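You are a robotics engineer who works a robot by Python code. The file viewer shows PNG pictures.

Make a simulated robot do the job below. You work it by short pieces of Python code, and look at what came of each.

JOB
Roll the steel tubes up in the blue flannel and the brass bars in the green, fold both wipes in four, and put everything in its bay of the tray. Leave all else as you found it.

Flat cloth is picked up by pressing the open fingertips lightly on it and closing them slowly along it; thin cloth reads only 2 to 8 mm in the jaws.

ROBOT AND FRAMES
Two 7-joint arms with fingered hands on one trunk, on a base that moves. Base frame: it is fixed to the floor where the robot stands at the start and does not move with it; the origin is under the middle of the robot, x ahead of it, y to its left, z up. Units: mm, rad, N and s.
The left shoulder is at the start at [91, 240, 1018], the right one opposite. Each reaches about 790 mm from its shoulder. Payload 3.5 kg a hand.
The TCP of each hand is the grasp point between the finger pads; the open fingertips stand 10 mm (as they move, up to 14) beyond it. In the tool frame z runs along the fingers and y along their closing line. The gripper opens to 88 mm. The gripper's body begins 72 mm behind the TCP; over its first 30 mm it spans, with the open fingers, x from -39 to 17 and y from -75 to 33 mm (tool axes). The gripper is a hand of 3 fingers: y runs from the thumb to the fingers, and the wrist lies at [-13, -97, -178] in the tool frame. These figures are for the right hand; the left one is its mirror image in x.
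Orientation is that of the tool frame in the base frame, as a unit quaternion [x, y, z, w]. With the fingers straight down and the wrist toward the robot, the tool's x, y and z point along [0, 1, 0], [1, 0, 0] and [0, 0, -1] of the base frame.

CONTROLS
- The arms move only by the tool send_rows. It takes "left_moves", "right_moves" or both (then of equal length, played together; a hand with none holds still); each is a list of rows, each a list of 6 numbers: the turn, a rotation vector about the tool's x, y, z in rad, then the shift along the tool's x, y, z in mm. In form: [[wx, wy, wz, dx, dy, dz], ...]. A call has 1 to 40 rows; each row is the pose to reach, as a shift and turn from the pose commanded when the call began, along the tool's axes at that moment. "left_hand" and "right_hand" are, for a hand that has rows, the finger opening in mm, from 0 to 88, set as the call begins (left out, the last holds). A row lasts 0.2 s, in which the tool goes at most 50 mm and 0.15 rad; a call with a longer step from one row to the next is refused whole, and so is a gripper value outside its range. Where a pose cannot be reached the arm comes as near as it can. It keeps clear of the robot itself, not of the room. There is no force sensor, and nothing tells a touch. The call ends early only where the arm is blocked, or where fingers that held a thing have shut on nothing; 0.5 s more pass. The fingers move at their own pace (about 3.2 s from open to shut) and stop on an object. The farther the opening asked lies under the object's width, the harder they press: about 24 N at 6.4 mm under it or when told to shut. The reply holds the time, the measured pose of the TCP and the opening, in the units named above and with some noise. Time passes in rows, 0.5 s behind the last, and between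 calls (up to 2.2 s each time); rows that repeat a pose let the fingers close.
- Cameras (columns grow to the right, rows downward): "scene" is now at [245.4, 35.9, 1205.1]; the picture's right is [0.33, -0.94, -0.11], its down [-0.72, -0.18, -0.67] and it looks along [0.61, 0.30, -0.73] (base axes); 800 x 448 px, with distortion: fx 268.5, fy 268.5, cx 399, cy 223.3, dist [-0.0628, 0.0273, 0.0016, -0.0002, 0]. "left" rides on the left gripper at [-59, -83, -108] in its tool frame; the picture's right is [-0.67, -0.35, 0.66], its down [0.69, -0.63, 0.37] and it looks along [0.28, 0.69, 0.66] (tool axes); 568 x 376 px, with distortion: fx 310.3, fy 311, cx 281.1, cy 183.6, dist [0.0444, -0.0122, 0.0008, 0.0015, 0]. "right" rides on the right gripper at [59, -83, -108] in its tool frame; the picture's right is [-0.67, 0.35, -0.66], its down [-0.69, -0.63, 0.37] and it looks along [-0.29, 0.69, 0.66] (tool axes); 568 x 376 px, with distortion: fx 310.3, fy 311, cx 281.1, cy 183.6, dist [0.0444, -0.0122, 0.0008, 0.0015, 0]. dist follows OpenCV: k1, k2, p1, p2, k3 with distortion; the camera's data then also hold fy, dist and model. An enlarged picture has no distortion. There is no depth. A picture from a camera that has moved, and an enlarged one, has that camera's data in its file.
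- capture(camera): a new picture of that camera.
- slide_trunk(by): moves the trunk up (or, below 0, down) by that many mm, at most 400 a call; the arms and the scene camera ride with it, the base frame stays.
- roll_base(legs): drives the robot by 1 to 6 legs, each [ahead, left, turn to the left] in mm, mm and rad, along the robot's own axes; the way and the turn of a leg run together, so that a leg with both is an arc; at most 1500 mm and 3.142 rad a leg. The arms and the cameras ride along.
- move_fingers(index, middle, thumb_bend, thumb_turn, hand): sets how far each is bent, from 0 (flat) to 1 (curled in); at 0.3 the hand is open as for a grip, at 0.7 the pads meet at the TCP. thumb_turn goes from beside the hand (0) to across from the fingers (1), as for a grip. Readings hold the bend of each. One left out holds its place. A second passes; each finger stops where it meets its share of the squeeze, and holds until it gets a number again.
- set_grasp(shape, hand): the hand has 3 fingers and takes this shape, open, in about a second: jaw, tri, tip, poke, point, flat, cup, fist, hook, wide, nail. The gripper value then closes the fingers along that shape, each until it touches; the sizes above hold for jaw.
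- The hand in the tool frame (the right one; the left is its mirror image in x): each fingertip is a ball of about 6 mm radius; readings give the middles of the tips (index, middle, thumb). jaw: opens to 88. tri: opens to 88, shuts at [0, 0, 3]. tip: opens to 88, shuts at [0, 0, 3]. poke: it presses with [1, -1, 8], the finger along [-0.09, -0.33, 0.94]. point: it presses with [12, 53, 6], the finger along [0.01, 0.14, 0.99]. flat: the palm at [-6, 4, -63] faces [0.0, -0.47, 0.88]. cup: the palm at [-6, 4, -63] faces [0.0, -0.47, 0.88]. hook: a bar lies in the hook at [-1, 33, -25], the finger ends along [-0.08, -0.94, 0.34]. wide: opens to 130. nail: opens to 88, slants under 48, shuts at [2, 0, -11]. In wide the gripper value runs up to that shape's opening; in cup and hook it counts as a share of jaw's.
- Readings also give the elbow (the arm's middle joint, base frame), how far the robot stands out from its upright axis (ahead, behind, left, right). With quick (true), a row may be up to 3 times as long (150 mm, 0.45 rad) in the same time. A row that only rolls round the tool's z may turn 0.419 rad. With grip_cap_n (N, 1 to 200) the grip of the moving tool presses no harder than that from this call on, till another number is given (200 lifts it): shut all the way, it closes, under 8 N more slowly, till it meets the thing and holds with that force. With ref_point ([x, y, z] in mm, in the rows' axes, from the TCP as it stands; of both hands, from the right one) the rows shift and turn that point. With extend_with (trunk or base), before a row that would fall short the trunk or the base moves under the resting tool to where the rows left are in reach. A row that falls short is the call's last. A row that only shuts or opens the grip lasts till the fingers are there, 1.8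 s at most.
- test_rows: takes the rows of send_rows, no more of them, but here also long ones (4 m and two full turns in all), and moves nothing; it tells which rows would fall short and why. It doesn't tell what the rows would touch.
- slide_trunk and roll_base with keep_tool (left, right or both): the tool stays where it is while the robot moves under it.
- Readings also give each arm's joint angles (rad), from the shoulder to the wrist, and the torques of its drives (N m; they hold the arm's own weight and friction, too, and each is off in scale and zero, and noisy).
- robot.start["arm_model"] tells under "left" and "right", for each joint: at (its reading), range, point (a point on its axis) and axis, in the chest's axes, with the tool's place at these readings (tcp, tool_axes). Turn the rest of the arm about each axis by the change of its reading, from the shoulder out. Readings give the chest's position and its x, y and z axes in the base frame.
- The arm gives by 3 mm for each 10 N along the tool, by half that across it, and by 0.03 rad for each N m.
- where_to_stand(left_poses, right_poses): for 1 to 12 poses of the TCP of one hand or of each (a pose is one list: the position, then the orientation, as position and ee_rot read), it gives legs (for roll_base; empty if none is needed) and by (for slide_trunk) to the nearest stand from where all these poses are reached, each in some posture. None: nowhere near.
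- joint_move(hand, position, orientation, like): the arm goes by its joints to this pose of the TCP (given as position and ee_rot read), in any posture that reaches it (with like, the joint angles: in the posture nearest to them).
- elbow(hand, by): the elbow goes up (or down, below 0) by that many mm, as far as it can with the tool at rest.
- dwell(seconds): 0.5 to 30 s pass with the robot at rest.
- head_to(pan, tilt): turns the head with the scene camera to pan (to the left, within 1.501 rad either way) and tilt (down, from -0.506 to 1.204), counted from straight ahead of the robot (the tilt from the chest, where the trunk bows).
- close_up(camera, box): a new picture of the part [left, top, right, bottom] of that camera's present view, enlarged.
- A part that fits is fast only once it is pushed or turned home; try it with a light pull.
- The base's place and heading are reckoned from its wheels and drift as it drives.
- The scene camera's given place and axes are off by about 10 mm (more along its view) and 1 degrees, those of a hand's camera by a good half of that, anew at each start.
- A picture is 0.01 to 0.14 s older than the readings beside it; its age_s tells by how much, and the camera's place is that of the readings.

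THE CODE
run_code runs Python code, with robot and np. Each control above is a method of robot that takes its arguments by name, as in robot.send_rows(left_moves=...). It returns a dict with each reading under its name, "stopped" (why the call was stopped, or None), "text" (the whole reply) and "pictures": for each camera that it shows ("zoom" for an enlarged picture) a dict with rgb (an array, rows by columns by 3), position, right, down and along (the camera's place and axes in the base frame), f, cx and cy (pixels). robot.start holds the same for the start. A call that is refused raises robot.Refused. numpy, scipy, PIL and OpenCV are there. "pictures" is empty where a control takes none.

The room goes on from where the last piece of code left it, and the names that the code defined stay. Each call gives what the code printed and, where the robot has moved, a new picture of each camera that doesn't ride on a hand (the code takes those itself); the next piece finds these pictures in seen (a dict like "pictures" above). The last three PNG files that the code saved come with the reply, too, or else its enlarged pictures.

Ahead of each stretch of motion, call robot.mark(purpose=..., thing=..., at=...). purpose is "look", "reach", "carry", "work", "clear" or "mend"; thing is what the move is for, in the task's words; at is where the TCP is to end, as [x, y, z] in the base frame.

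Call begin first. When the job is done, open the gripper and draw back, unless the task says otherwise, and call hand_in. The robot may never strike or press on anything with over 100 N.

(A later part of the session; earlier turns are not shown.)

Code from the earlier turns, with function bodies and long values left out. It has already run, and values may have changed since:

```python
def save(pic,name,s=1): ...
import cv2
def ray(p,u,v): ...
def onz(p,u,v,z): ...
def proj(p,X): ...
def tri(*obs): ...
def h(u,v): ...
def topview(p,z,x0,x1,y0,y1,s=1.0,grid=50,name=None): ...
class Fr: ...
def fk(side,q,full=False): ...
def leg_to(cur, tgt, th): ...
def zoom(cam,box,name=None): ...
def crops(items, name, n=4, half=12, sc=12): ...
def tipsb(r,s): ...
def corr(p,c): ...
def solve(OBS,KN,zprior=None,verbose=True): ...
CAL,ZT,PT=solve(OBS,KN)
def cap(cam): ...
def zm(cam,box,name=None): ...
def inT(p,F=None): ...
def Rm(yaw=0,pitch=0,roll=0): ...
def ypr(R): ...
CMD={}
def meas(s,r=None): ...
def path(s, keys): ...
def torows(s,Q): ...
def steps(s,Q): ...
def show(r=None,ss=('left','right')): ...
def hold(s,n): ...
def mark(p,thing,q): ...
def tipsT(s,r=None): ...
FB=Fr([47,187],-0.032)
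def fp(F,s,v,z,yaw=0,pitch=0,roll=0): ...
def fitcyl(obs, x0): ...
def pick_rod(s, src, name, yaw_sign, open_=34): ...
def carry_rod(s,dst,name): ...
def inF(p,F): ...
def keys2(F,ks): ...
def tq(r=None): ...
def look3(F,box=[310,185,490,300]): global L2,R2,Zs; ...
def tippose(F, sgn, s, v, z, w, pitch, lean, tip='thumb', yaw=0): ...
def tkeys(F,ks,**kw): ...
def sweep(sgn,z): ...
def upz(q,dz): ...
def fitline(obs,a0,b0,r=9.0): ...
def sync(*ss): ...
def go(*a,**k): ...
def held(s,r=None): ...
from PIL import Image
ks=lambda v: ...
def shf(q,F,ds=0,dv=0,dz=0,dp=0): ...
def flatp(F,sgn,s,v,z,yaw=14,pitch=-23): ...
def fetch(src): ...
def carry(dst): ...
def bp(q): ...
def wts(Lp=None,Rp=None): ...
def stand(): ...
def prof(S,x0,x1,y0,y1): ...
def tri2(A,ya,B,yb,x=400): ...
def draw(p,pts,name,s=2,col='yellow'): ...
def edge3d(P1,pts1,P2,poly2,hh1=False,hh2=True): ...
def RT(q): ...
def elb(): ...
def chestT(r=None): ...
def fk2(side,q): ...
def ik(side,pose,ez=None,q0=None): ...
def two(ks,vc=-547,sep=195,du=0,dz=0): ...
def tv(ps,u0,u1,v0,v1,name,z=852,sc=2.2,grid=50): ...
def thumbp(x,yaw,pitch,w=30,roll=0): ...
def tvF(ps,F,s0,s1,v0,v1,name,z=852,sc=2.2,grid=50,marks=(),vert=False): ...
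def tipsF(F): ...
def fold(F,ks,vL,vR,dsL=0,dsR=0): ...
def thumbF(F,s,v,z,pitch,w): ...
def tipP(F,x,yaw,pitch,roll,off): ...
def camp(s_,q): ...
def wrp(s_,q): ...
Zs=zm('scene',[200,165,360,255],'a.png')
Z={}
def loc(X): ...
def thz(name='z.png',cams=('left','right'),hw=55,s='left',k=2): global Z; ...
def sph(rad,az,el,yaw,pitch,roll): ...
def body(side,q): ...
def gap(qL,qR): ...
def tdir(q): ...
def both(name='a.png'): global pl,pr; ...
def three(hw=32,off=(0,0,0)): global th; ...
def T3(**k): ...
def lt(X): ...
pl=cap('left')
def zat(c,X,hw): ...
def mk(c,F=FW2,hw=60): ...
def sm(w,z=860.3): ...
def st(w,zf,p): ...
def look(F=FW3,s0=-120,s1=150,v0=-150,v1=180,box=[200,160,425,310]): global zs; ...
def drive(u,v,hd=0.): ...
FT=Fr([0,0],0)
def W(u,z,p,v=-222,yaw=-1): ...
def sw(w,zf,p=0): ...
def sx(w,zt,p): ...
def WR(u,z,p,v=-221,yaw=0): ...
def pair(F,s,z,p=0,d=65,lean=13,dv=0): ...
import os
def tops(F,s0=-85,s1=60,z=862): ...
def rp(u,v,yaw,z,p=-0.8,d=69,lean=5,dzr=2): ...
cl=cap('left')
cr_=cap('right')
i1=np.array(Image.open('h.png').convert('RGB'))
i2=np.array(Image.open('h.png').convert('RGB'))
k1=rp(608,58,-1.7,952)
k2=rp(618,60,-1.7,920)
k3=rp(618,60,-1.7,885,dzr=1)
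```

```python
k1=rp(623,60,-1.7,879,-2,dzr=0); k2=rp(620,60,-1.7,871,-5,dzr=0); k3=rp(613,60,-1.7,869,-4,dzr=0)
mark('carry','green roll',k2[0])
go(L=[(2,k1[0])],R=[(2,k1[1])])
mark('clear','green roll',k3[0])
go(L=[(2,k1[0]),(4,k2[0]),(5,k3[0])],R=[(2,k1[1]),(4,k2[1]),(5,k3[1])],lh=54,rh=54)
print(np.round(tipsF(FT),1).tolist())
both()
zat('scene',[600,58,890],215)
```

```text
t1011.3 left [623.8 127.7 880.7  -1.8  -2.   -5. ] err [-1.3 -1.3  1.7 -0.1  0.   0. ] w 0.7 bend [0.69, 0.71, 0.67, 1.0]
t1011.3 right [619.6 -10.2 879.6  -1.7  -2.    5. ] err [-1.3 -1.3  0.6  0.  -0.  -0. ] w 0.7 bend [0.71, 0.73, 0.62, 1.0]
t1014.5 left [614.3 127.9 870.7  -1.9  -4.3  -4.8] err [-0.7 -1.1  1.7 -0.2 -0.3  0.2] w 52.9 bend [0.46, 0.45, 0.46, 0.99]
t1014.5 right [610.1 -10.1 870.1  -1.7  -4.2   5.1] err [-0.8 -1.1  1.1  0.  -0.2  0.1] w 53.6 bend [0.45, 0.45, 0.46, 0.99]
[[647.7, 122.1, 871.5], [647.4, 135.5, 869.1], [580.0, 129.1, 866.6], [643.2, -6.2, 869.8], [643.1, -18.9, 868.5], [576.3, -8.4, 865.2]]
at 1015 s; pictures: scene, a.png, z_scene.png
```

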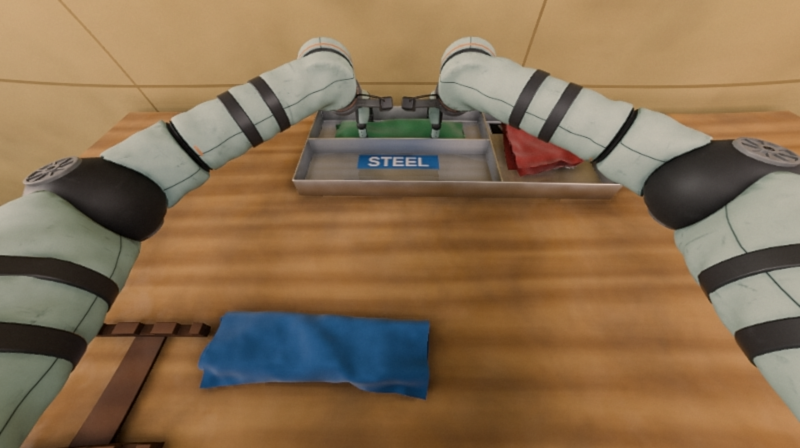

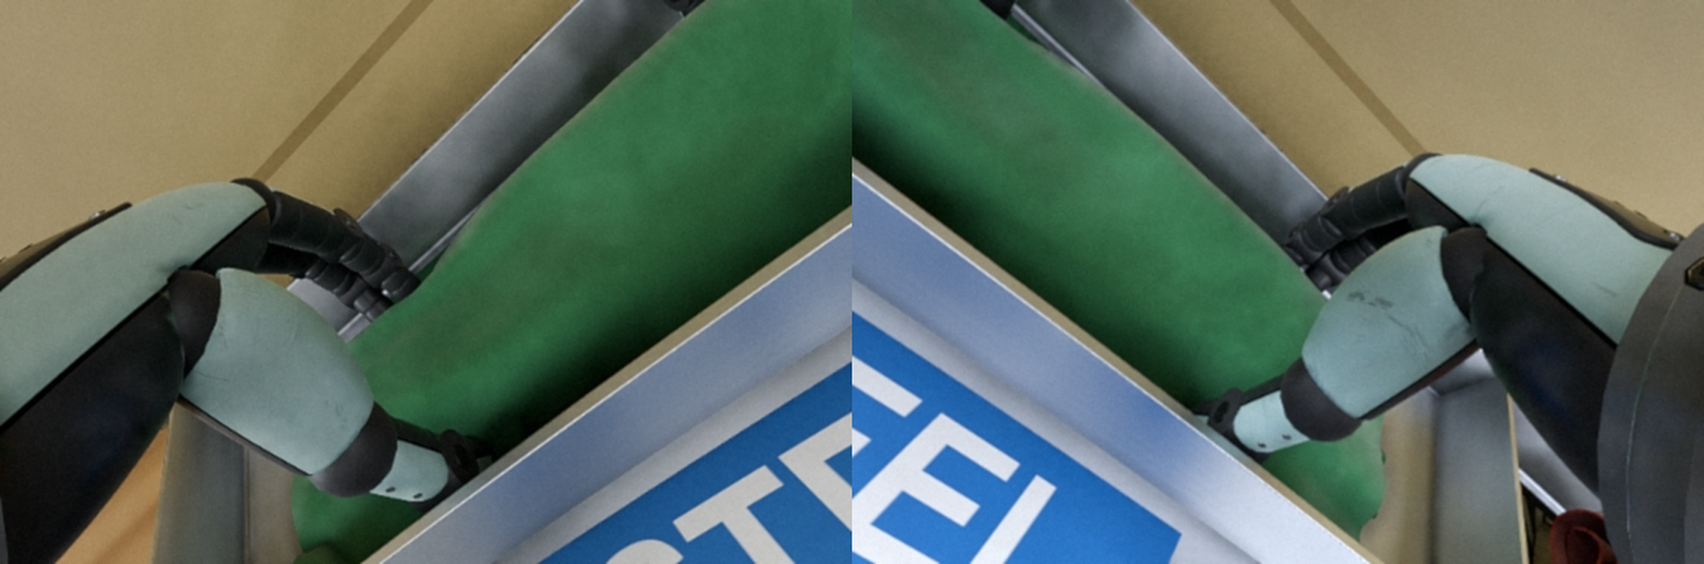

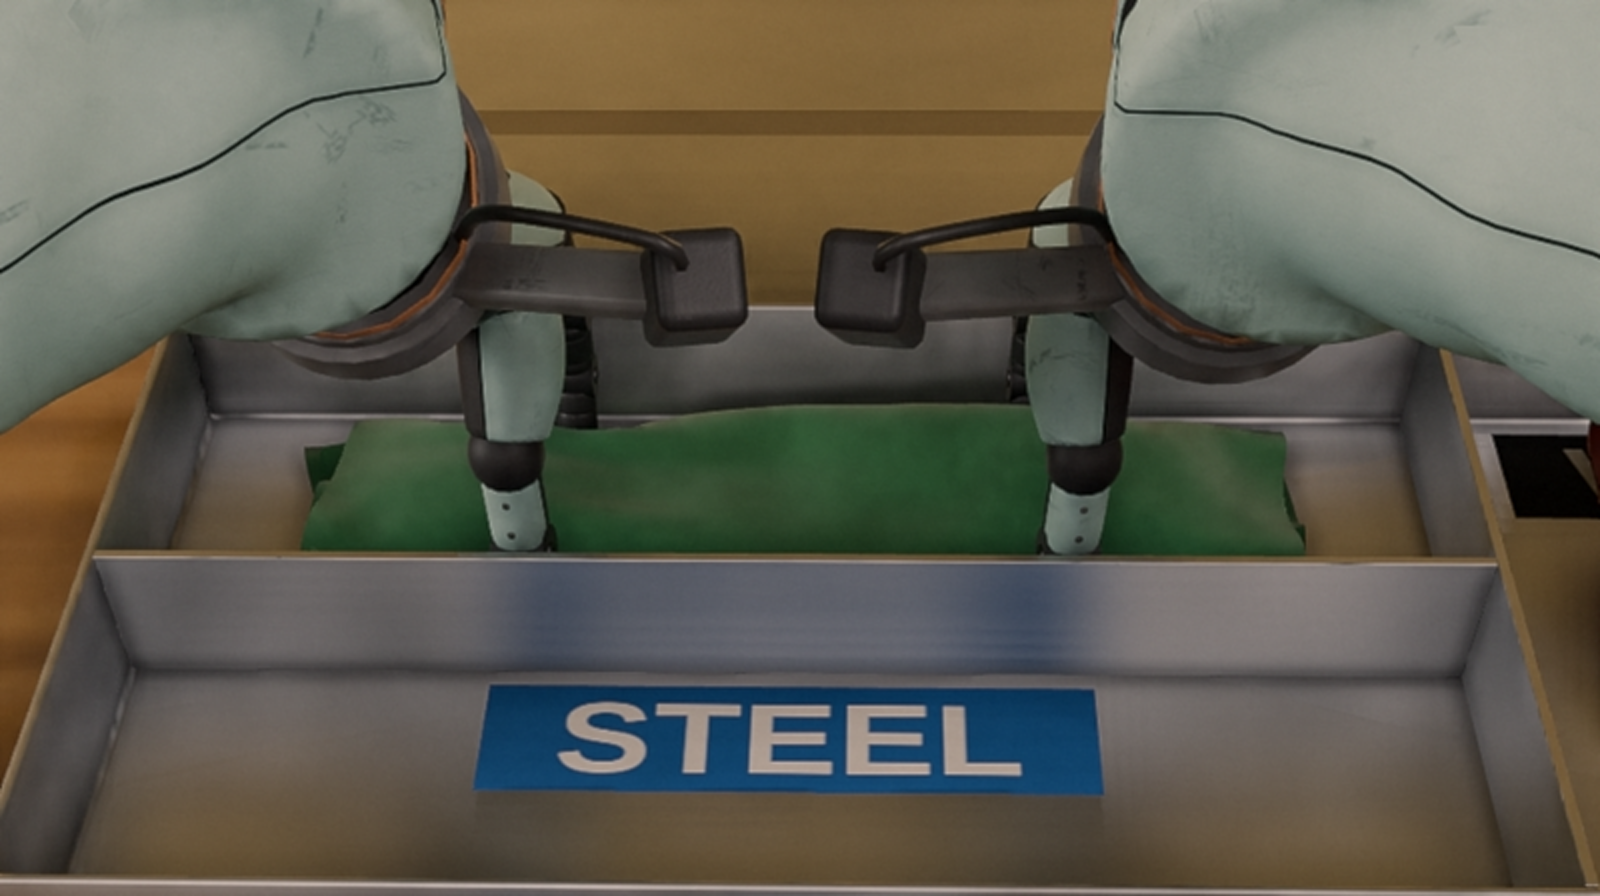

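```python
k4=rp(616,60,-1.7,872,-4,dzr=0); k5=rp(616,60,-1.7,905,-4,dzr=0); k6=rp(600,60,-1.7,950,-4,dzr=0)
mark('clear','green roll',k6[0])
go(L=[(2,k4[0]),(3,k5[0]),(2,k6[0])],R=[(2,k4[1]),(3,k5[1]),(2,k6[1])],lh=63,rh=63)
both()
zat('scene',[600,58,890],215)
```

```text
t1017.3 left [601.1 127.6 951.   -1.9  -4.3  -5. ] err [-1.  -1.4  1.  -0.2 -0.3  0. ] w 59.6 bend [0.42, 0.42, 0.44, 0.99]
t1017.3 right [596.5 -10.1 950.4  -1.7  -4.2   5.1] err [-1.4 -1.1  0.4  0.  -0.2  0.1] w 61.0 bend [0.42, 0.42, 0.43, 0.99]
at 1017 s; pictures: scene, a.png, z_scene.png
```

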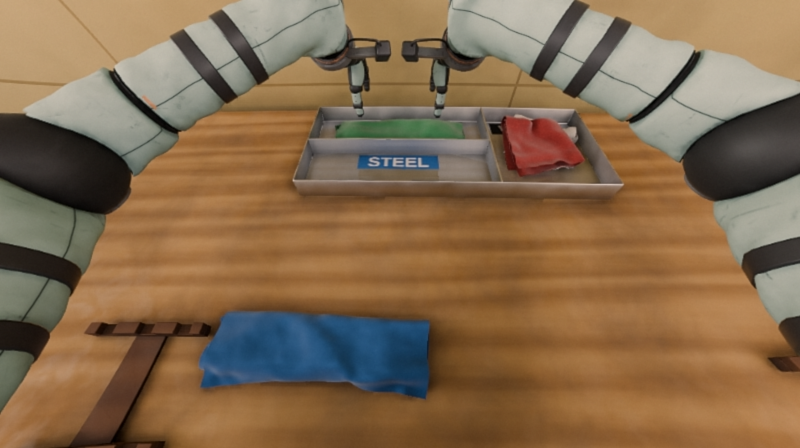

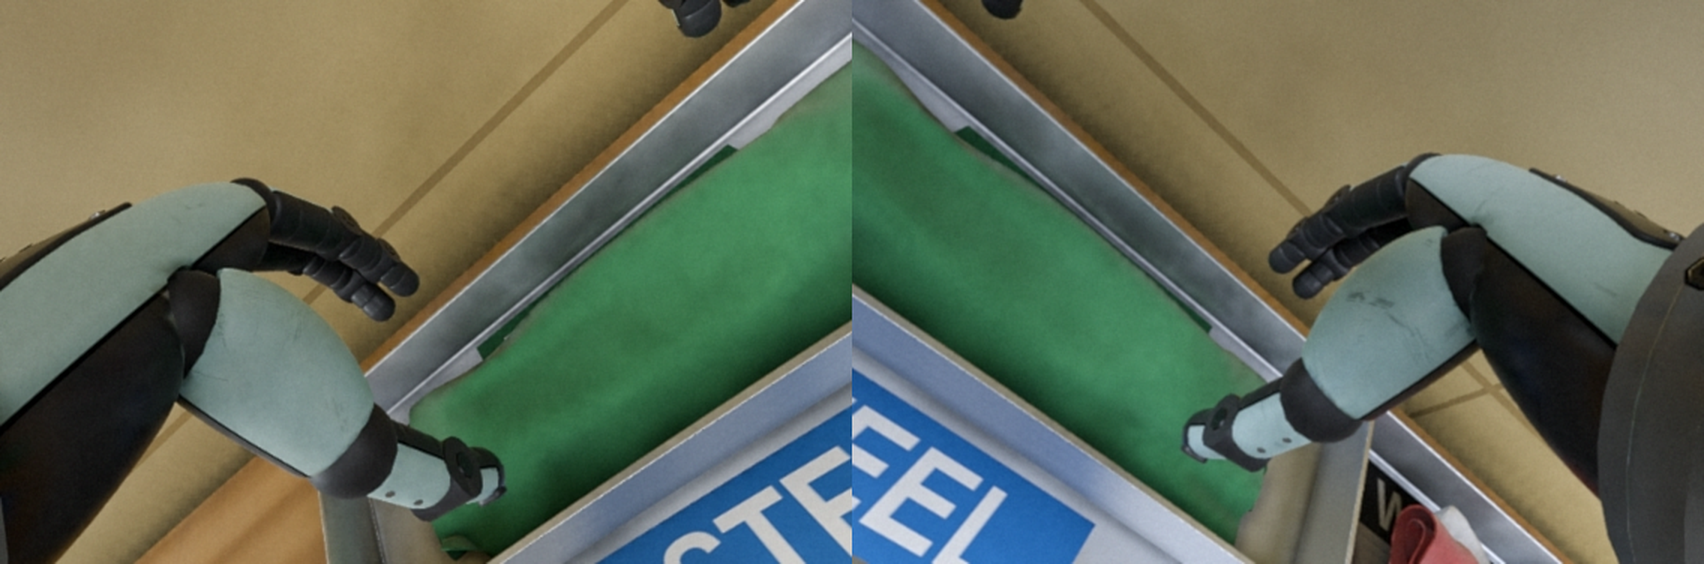

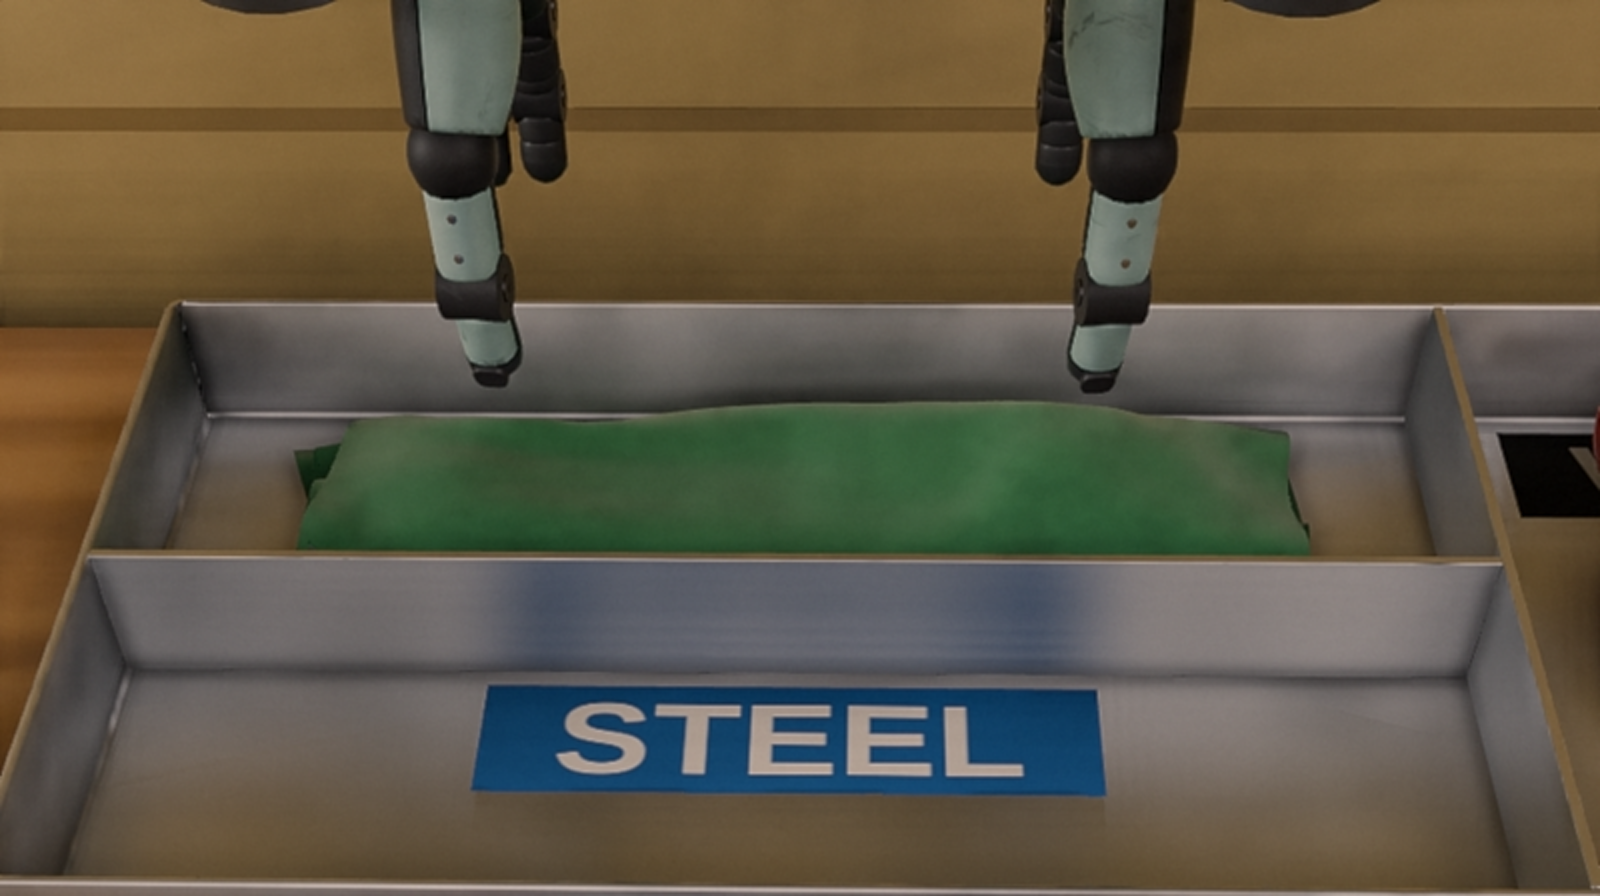

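```python
zat('scene',[190,175,860],200)
tvF([Z['scene']],FT,100,290,-10,370,'g2.png',z=864,sc=3.4,grid=25)
print({k:(np.round(globals()[k],1).tolist() if isinstance(globals()[k],np.ndarray) and globals()[k].size<13 else type(globals()[k]).__name__) for k in ('t1','t2','t3','d1','d2','d3')})
print(vars(FB)['o'],np.degrees(FB.th))
# earlier picture of the tubes
Image.fromarray(np.hstack([cv2.resize(ZT['rgb'],(800,448)),cv2.resize(Zs['rgb'],(800,448))])).save('g1.png')
```

```text
{'t1': [288.0, 466.5, 861.0, 1.5, 0.0, 0.0], 't2': [364.3, 291.9, 861.0, -3.8, 0.0, 0.0], 't3': [368.2, 0.1, 861.2, -0.0, 0.0, 0.0], 'd1': [381.7, 697.9, 868.6, -11.7, 10.0, -10.0], 'd2': [403.0, 701.9, 873.6, -3.7, 4.0, -12.0], 'd3': [424.7, 698.3, 875.9, 2.3, 0.0, -14.0]}
[ 47. 187.   0.] -1.8334649444186344
Traceback (most recent call last):
  File "code369", line 6, in <module>
    Image.fromarray(np.hstack([cv2.resize(ZT['rgb'],(800,448)),cv2.resize(Zs['rgb'],(800,448))])).save('g1.png')
                                          ~~^^^^^^^
IndexError: invalid index to scalar variable.
at 1017 s; pictures: z_scene.png, g2.png
```

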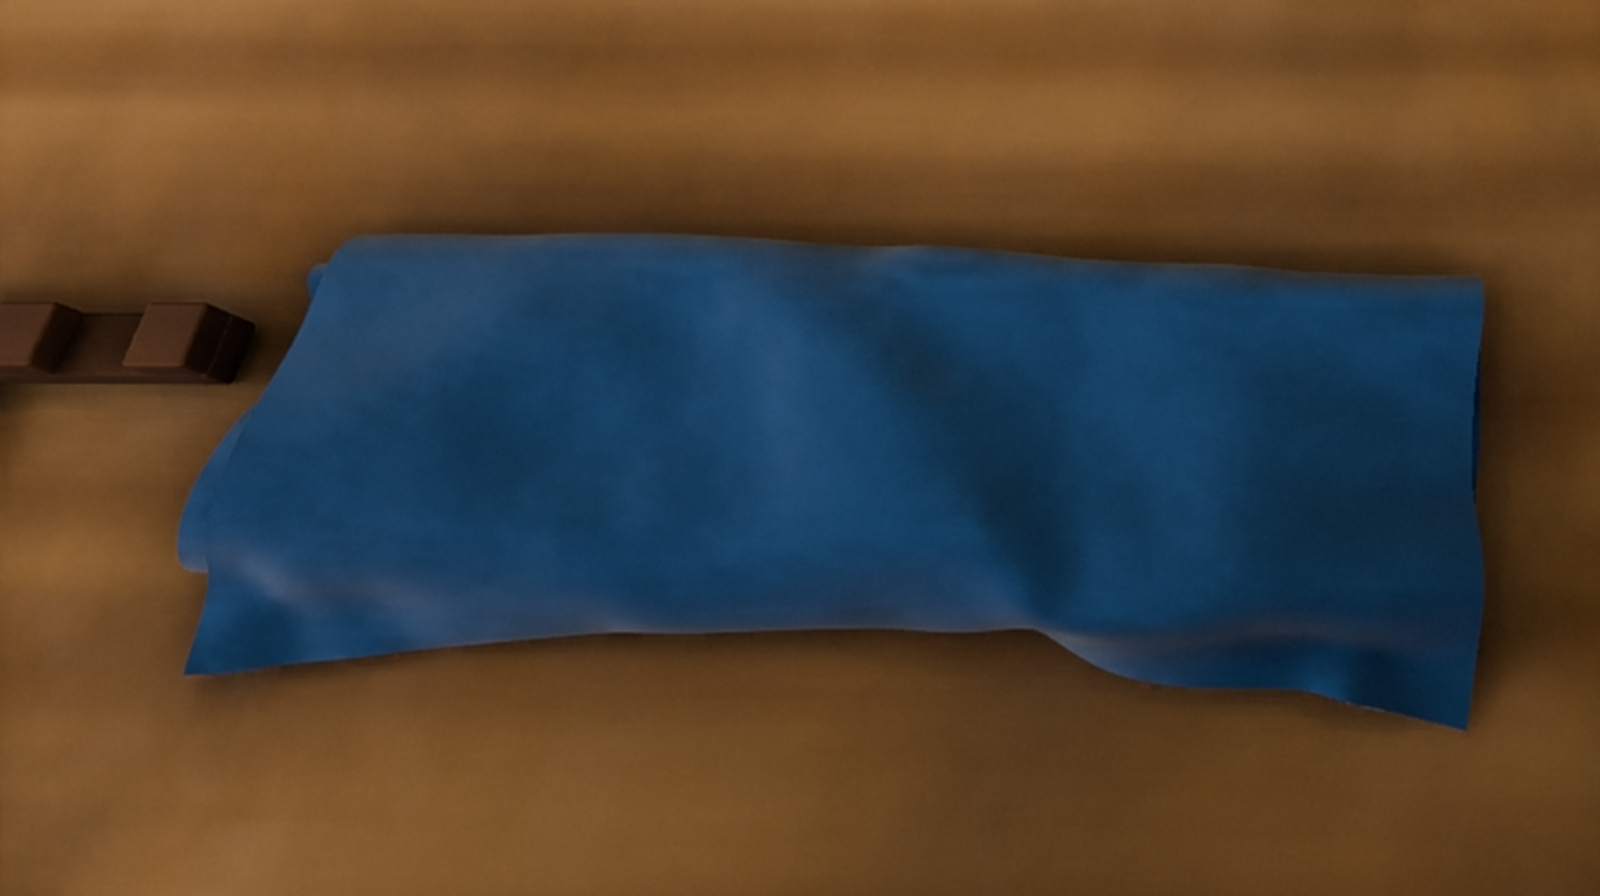

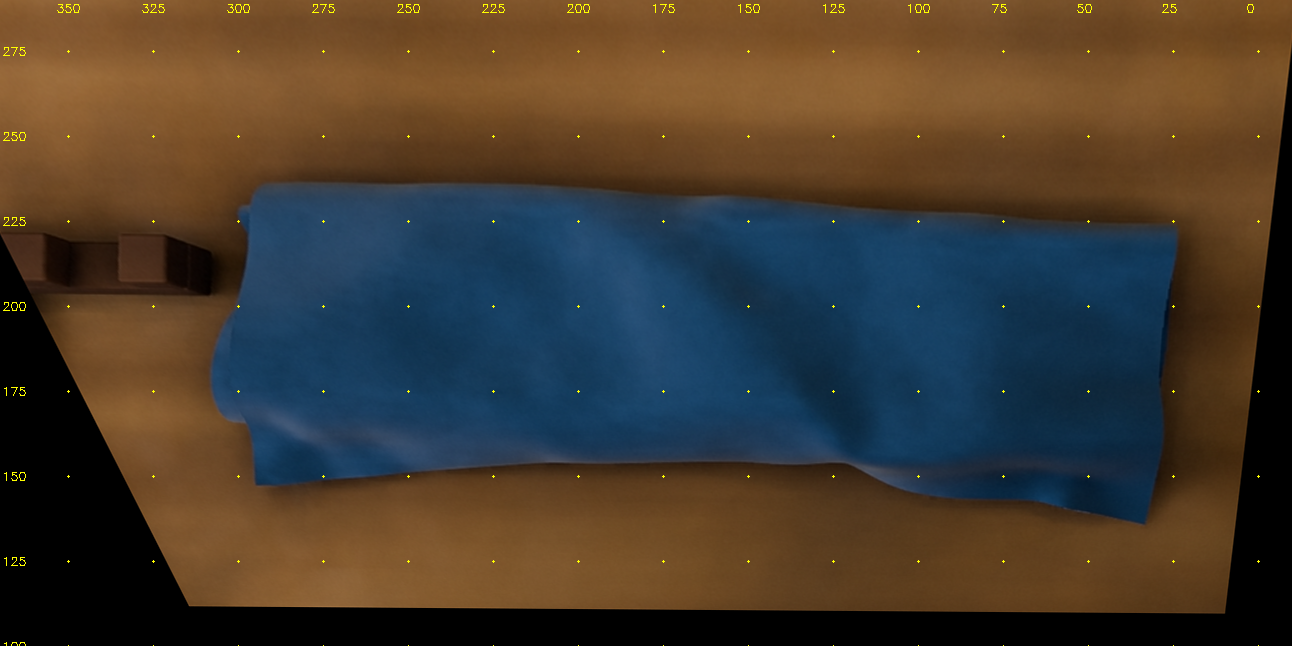

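```python
ims=[]
for k in ('Z1a','Z1b','Z1c','Z1d','Z1e','Z1f'):
    x=globals()[k]
    if isinstance(x,dict) and 'rgb' in x: ims.append(cv2.resize(x['rgb'],(640,358))); print(k,np.round(x['position']),round(x['f']))
while len(ims)<6: ims.append(np.zeros((358,640,3),np.uint8))
Image.fromarray(np.vstack([np.hstack(ims[:2]),np.hstack(ims[2:4]),np.hstack(ims[4:6])])).save('g1.png')
```

```text
Z1a [ 215.  337. 1388.] 877
Z1b [ 215.  337. 1388.] 771
Z1c [ 215.  337. 1388.] 629
Z1d [ 215.  337. 1388.] 1041
Z1e [ 215.  337. 1388.] 1149
Z1f [ 215.  337. 1388.] 1447
at 1017 s; pictures: g1.png
```

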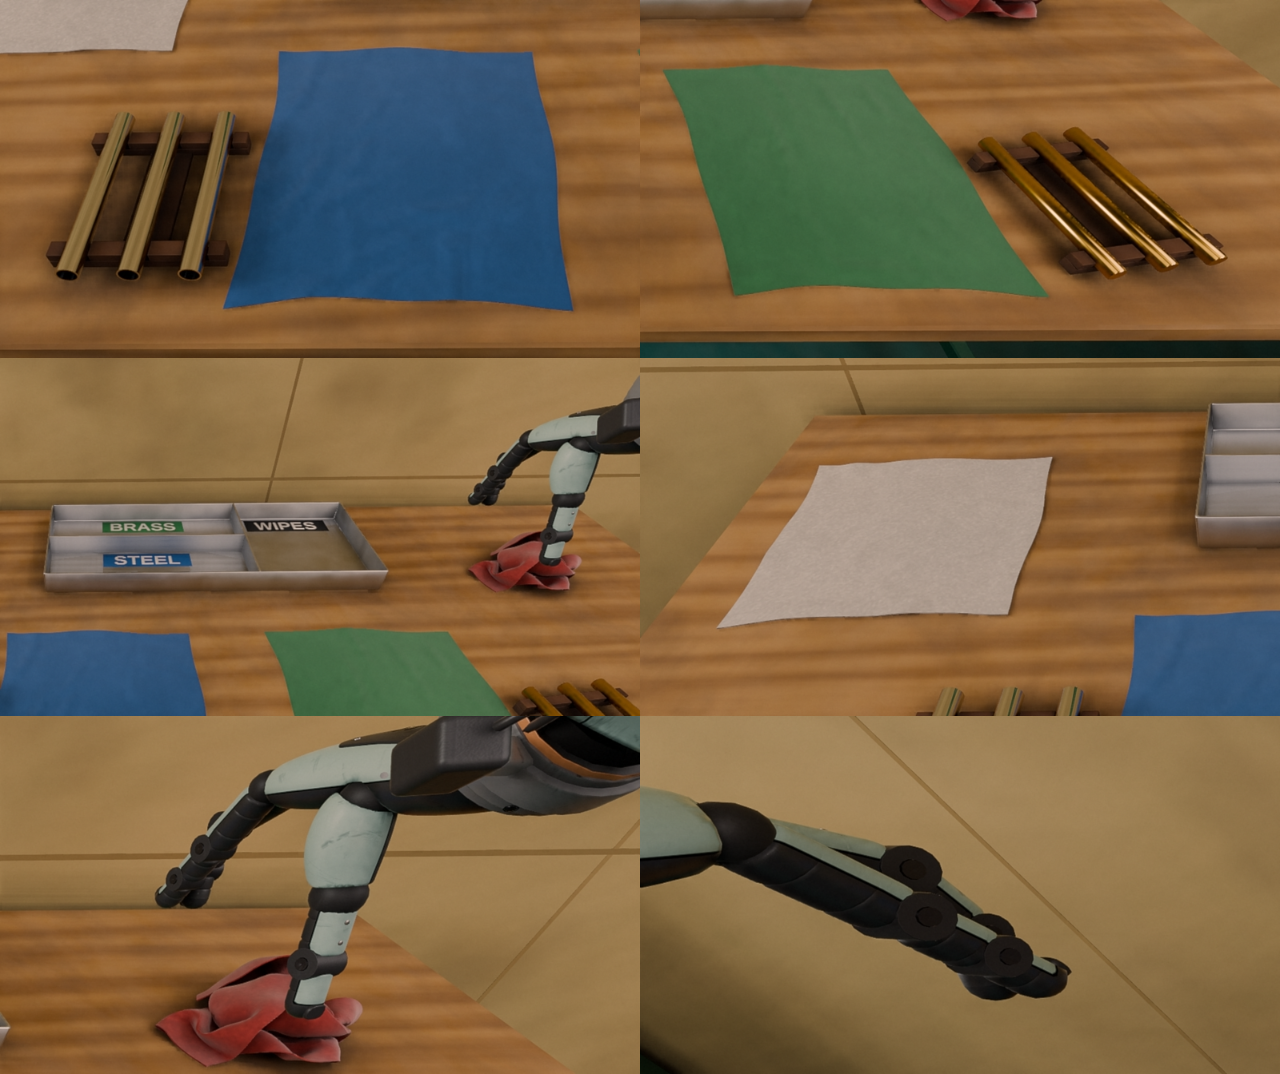

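```python
FBl=Fr([194,163],np.radians(-2.8))
a,b=pair(FBl,-7,908,-0.8,61,8)
mark('reach','blue roll',a)
drive(-252,160)
mL=(CMD['left']+a)/2; mL[2]=945; mR=(CMD['right']+b)/2; mR[2]=945
go(L=[(5,mL),(5,a)],R=[(5,mR),(5,b)],lh=88,rh=88)
elb()
both()
zat('scene',[192,163,865],175)
tops(FBl,-80,65,864)
print(np.round(tipsF(FBl),1).tolist())
```

```text
None (array([-256.9,  155.9]), np.float64(-0.03284551945051958))
t1021.8 left [189.4 224.7 908.3  -2.7  -0.7  -8. ] err [-0.6  0.5  0.3  0.1  0.1  0. ] w 80.7 bend [0.31, 0.3, 0.34, 0.98]
t1021.8 right [183.7 101.8 907.5  -2.6  -1.1   8. ] err [-0.3 -0.7 -0.5  0.2 -0.3  0. ] w 88.1 bend [0.3, 0.3, 0.3, 0.97]
elbows [ 117.3  551.8 1083. ] [ 124.7 -214.1 1105. ] 
 jl [1.723, 1.031, -1.176, 2.423, 1.627, -1.88, 2.384] 
 jr [1.833, 0.986, -1.283, 2.426, 1.663, -1.929, 2.581]
[[41.2, 56.5, 907.6], [42.2, 69.7, 904.0], [-57.7, 60.7, 906.8], [42.6, -55.9, 907.3], [42.4, -70.2, 905.4], [-56.9, -61.7, 905.6]]
at 1027 s; pictures: scene, a.png, z_scene.png, g2.png
```

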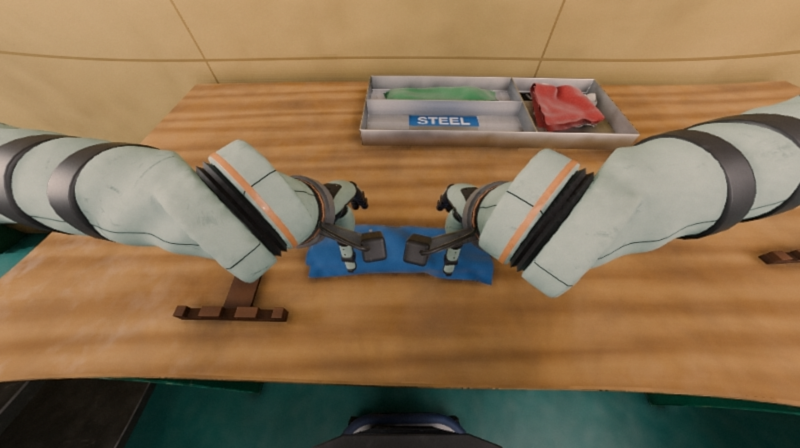

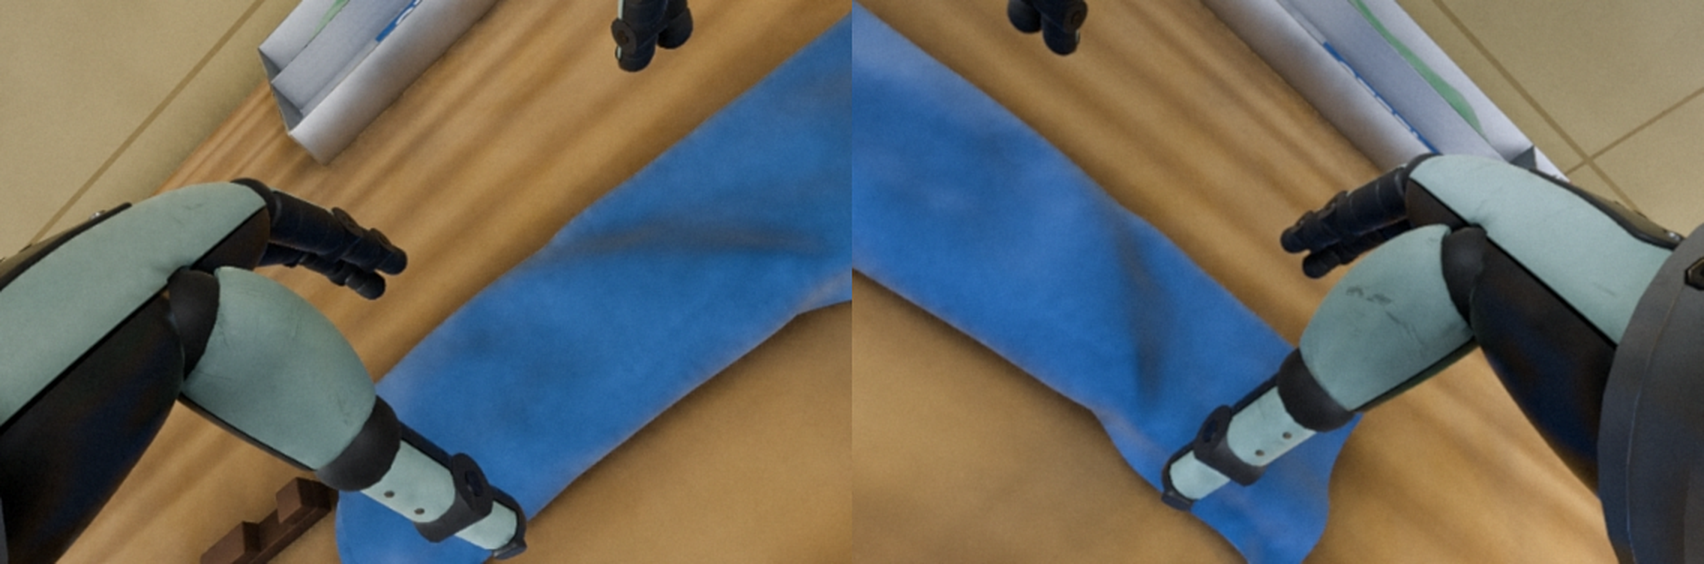

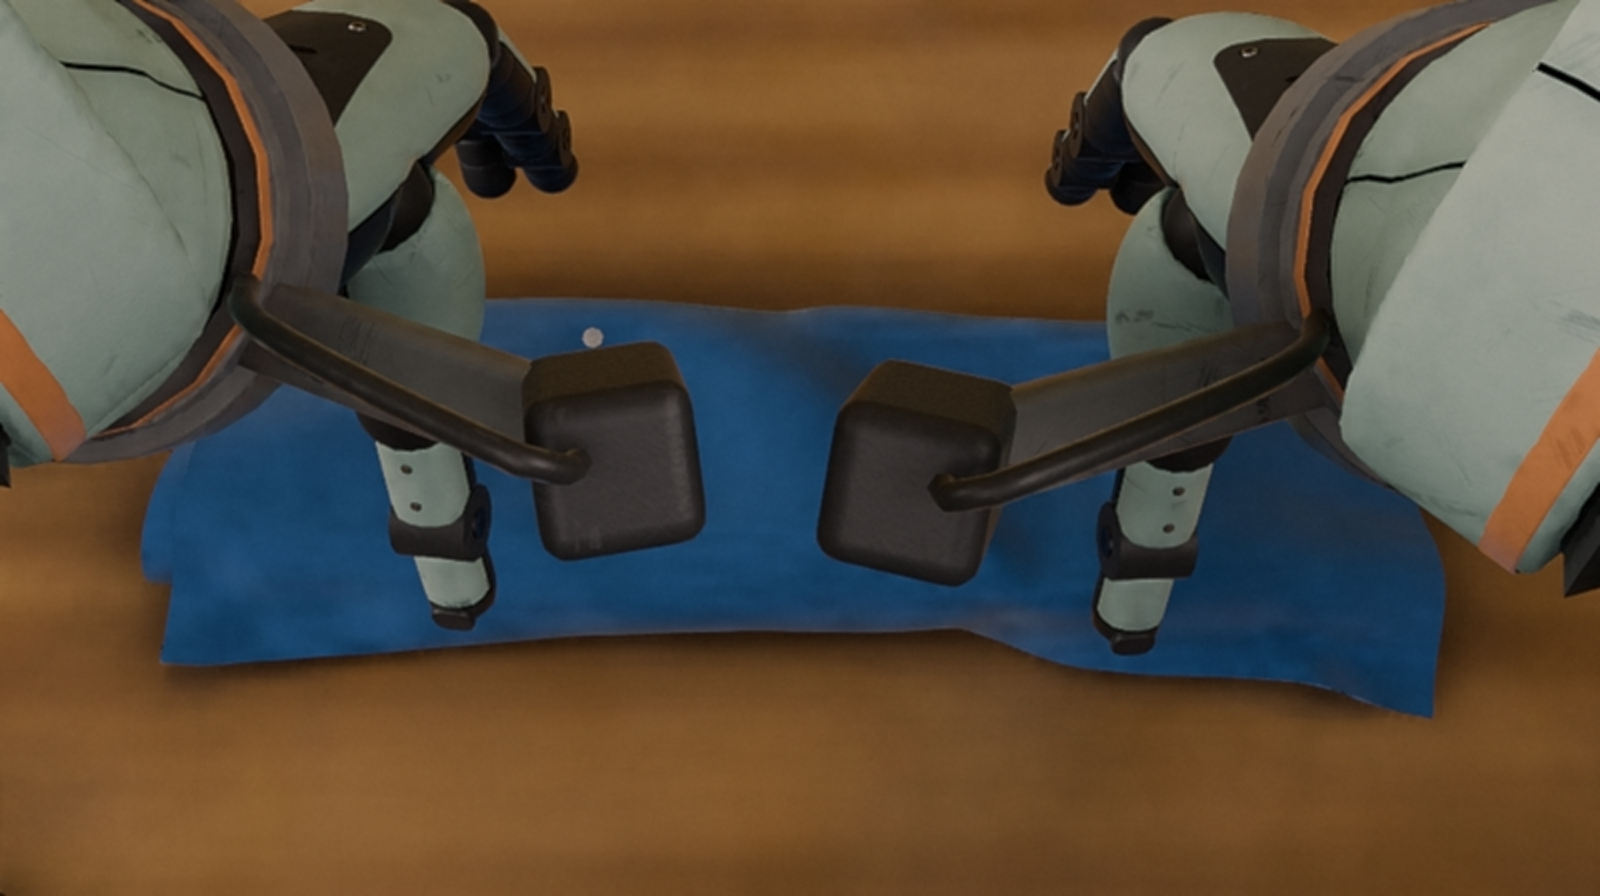

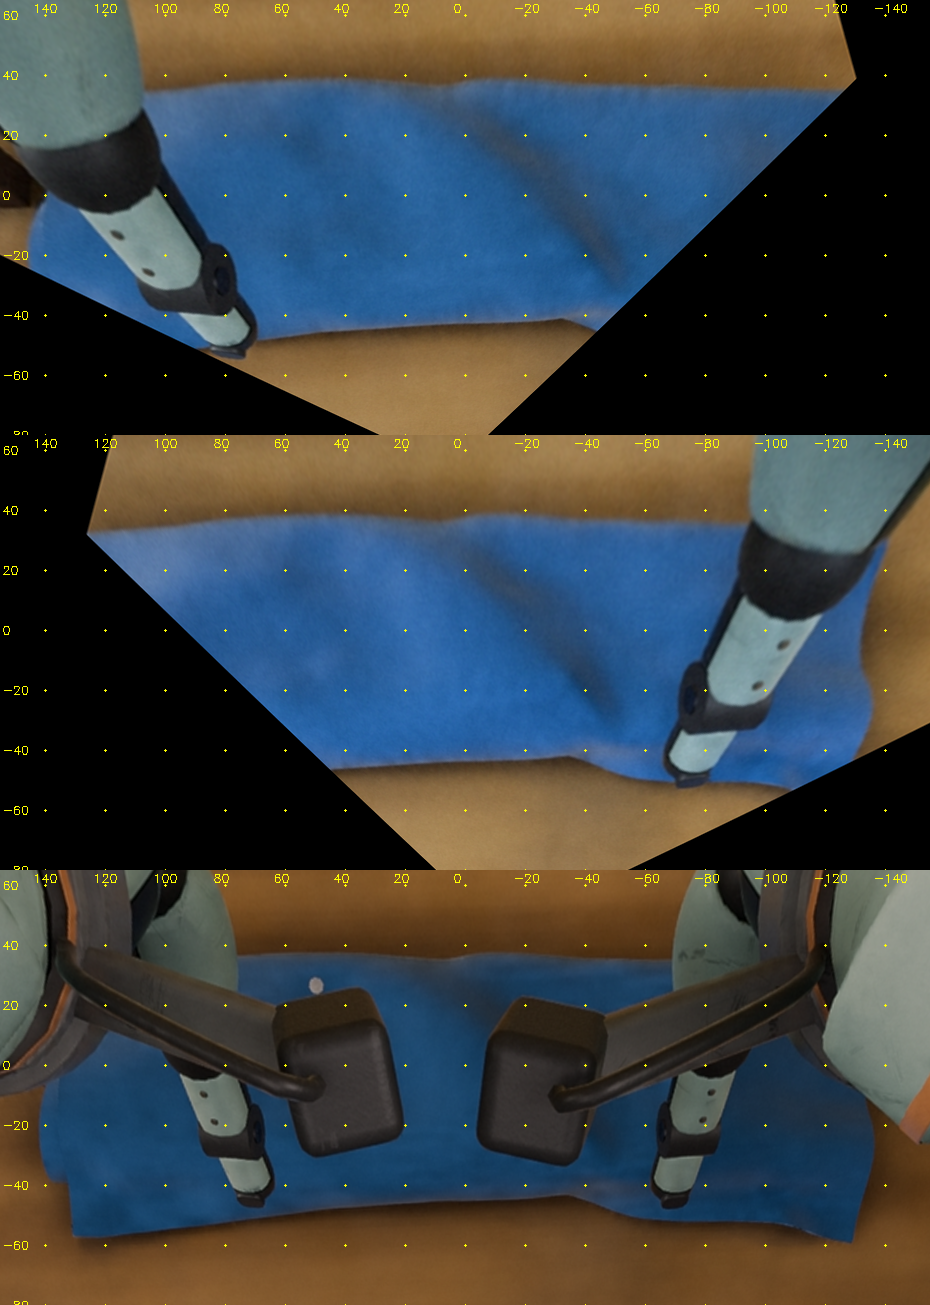

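```python
a3,b3=pair(FBl,-6.5,859.3,-0.8,61,8)
a4,b4=pair(FBl,-3,859.3,-0.8,61,8)
mark('reach','blue roll',a3)
go(L=[(2,upz(a3,20)),(3,a3)],R=[(2,upz(b3,20)),(3,b3)])
print(np.round(tipsF(FBl),1).tolist())
go(L=[(6,a4),(5,a4)],R=[(6,b4),(5,b4)],lh=14,rh=14,grip_cap_n=13)
print(np.round(tipsF(FBl),1).tolist())
both()
```

```text
t1029.1 left [189.5 224.5 860.4  -2.7  -0.9  -8. ] err [-0.9  0.2  1.1  0.1 -0.1  0. ] w 80.7 bend [0.31, 0.3, 0.34, 0.98]
t1029.1 right [184.4 101.7 860.   -2.6  -1.2   8. ] err [-0.1 -0.7  0.7  0.2 -0.4  0. ] w 87.7 bend [0.3, 0.3, 0.3, 0.97]
[[41.4, 56.2, 859.8], [42.4, 69.4, 856.2], [-57.5, 60.5, 858.8], [43.3, -55.9, 860.0], [43.1, -70.2, 858.0], [-56.2, -61.7, 857.9]]
t1033.2 left [192.7 224.3 860.8  -2.7  -0.8  -7.9] err [-1.2  0.2  1.5  0.1 -0.   0.1] w 47.4 bend [0.47, 0.5, 0.5, 1.0]
t1033.2 right [188.4 101.8 860.5  -2.5  -1.1   7.9] err [ 0.4 -0.4  1.2  0.3 -0.3 -0.1] w 47.7 bend [0.48, 0.5, 0.48, 1.0]
[[27.0, 54.5, 859.1], [25.8, 70.1, 857.4], [-33.1, 59.6, 858.9], [28.3, -55.7, 858.5], [27.1, -70.2, 856.8], [-33.6, -61.2, 857.8]]
at 1033 s; pictures: scene, a.png
```

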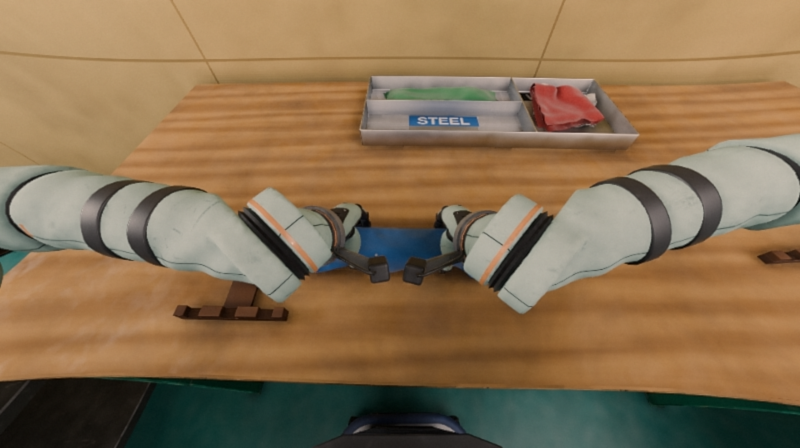

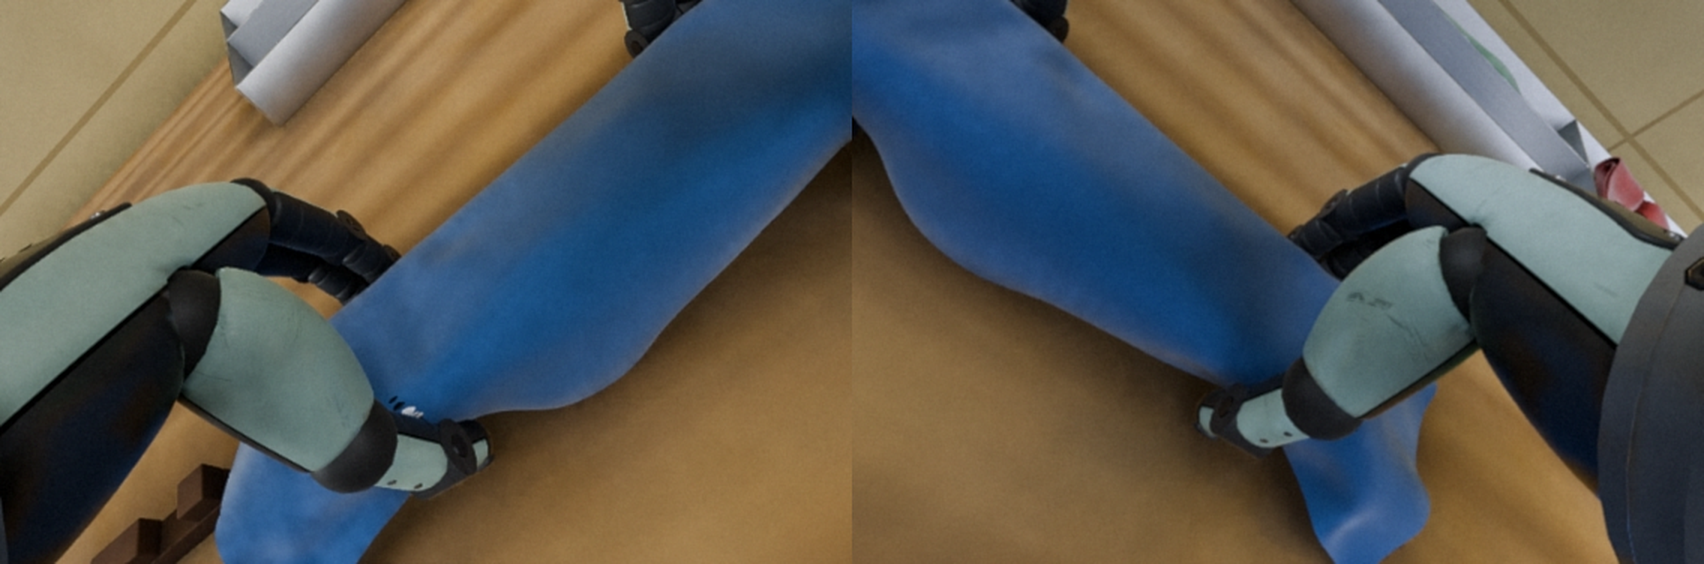

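```python
zm('left',[215,225,345,320])
print(np.round(onz(inT(pl),405/1.5,408/1.5,868),1), np.round(FBl.t(onz(inT(pl),405/1.5,408/1.5,868)),1))
```

```text
[179.5 233.6 868. ] [-17.9  69.8 868. ]
at 1033 s; pictures: 1600_zoom.png
```

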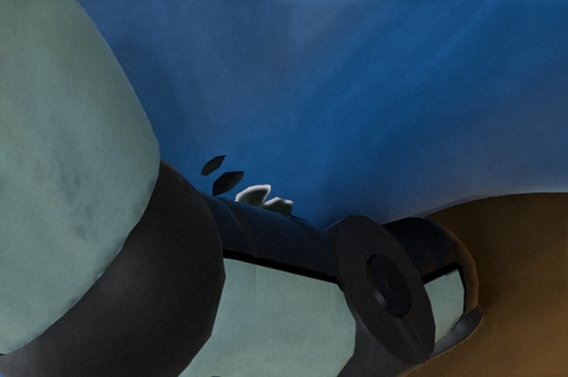

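```python
mark('carry','blue roll',upz(a4,22))
go(L=[(2,upz(a4,4)),(4,upz(a4,22))],R=[(2,upz(b4,4)),(4,upz(b4,22))])
print(np.round(tipsF(FBl),1).tolist())
both()
zat('scene',[192,163,875],175)
```

```text
t1034.9 left [193.6 224.  881.9  -2.7  -0.5  -8. ] err [-0.4 -0.1  0.6  0.1  0.3 -0. ] w 47.0 bend [0.47, 0.49, 0.5, 1.0]
t1034.9 right [188.6 101.8 880.8  -2.6  -0.9   8.1] err [ 0.6 -0.4 -0.5  0.2 -0.1  0.1] w 46.6 bend [0.48, 0.5, 0.49, 1.0]
[[27.2, 55.9, 879.7], [25.9, 69.4, 877.3], [-32.3, 59.3, 880.2], [28.6, -55.6, 878.8], [26.0, -70.6, 876.2], [-32.0, -61.8, 878.7]]
at 1035 s; pictures: scene, a.png, z_scene.png
```

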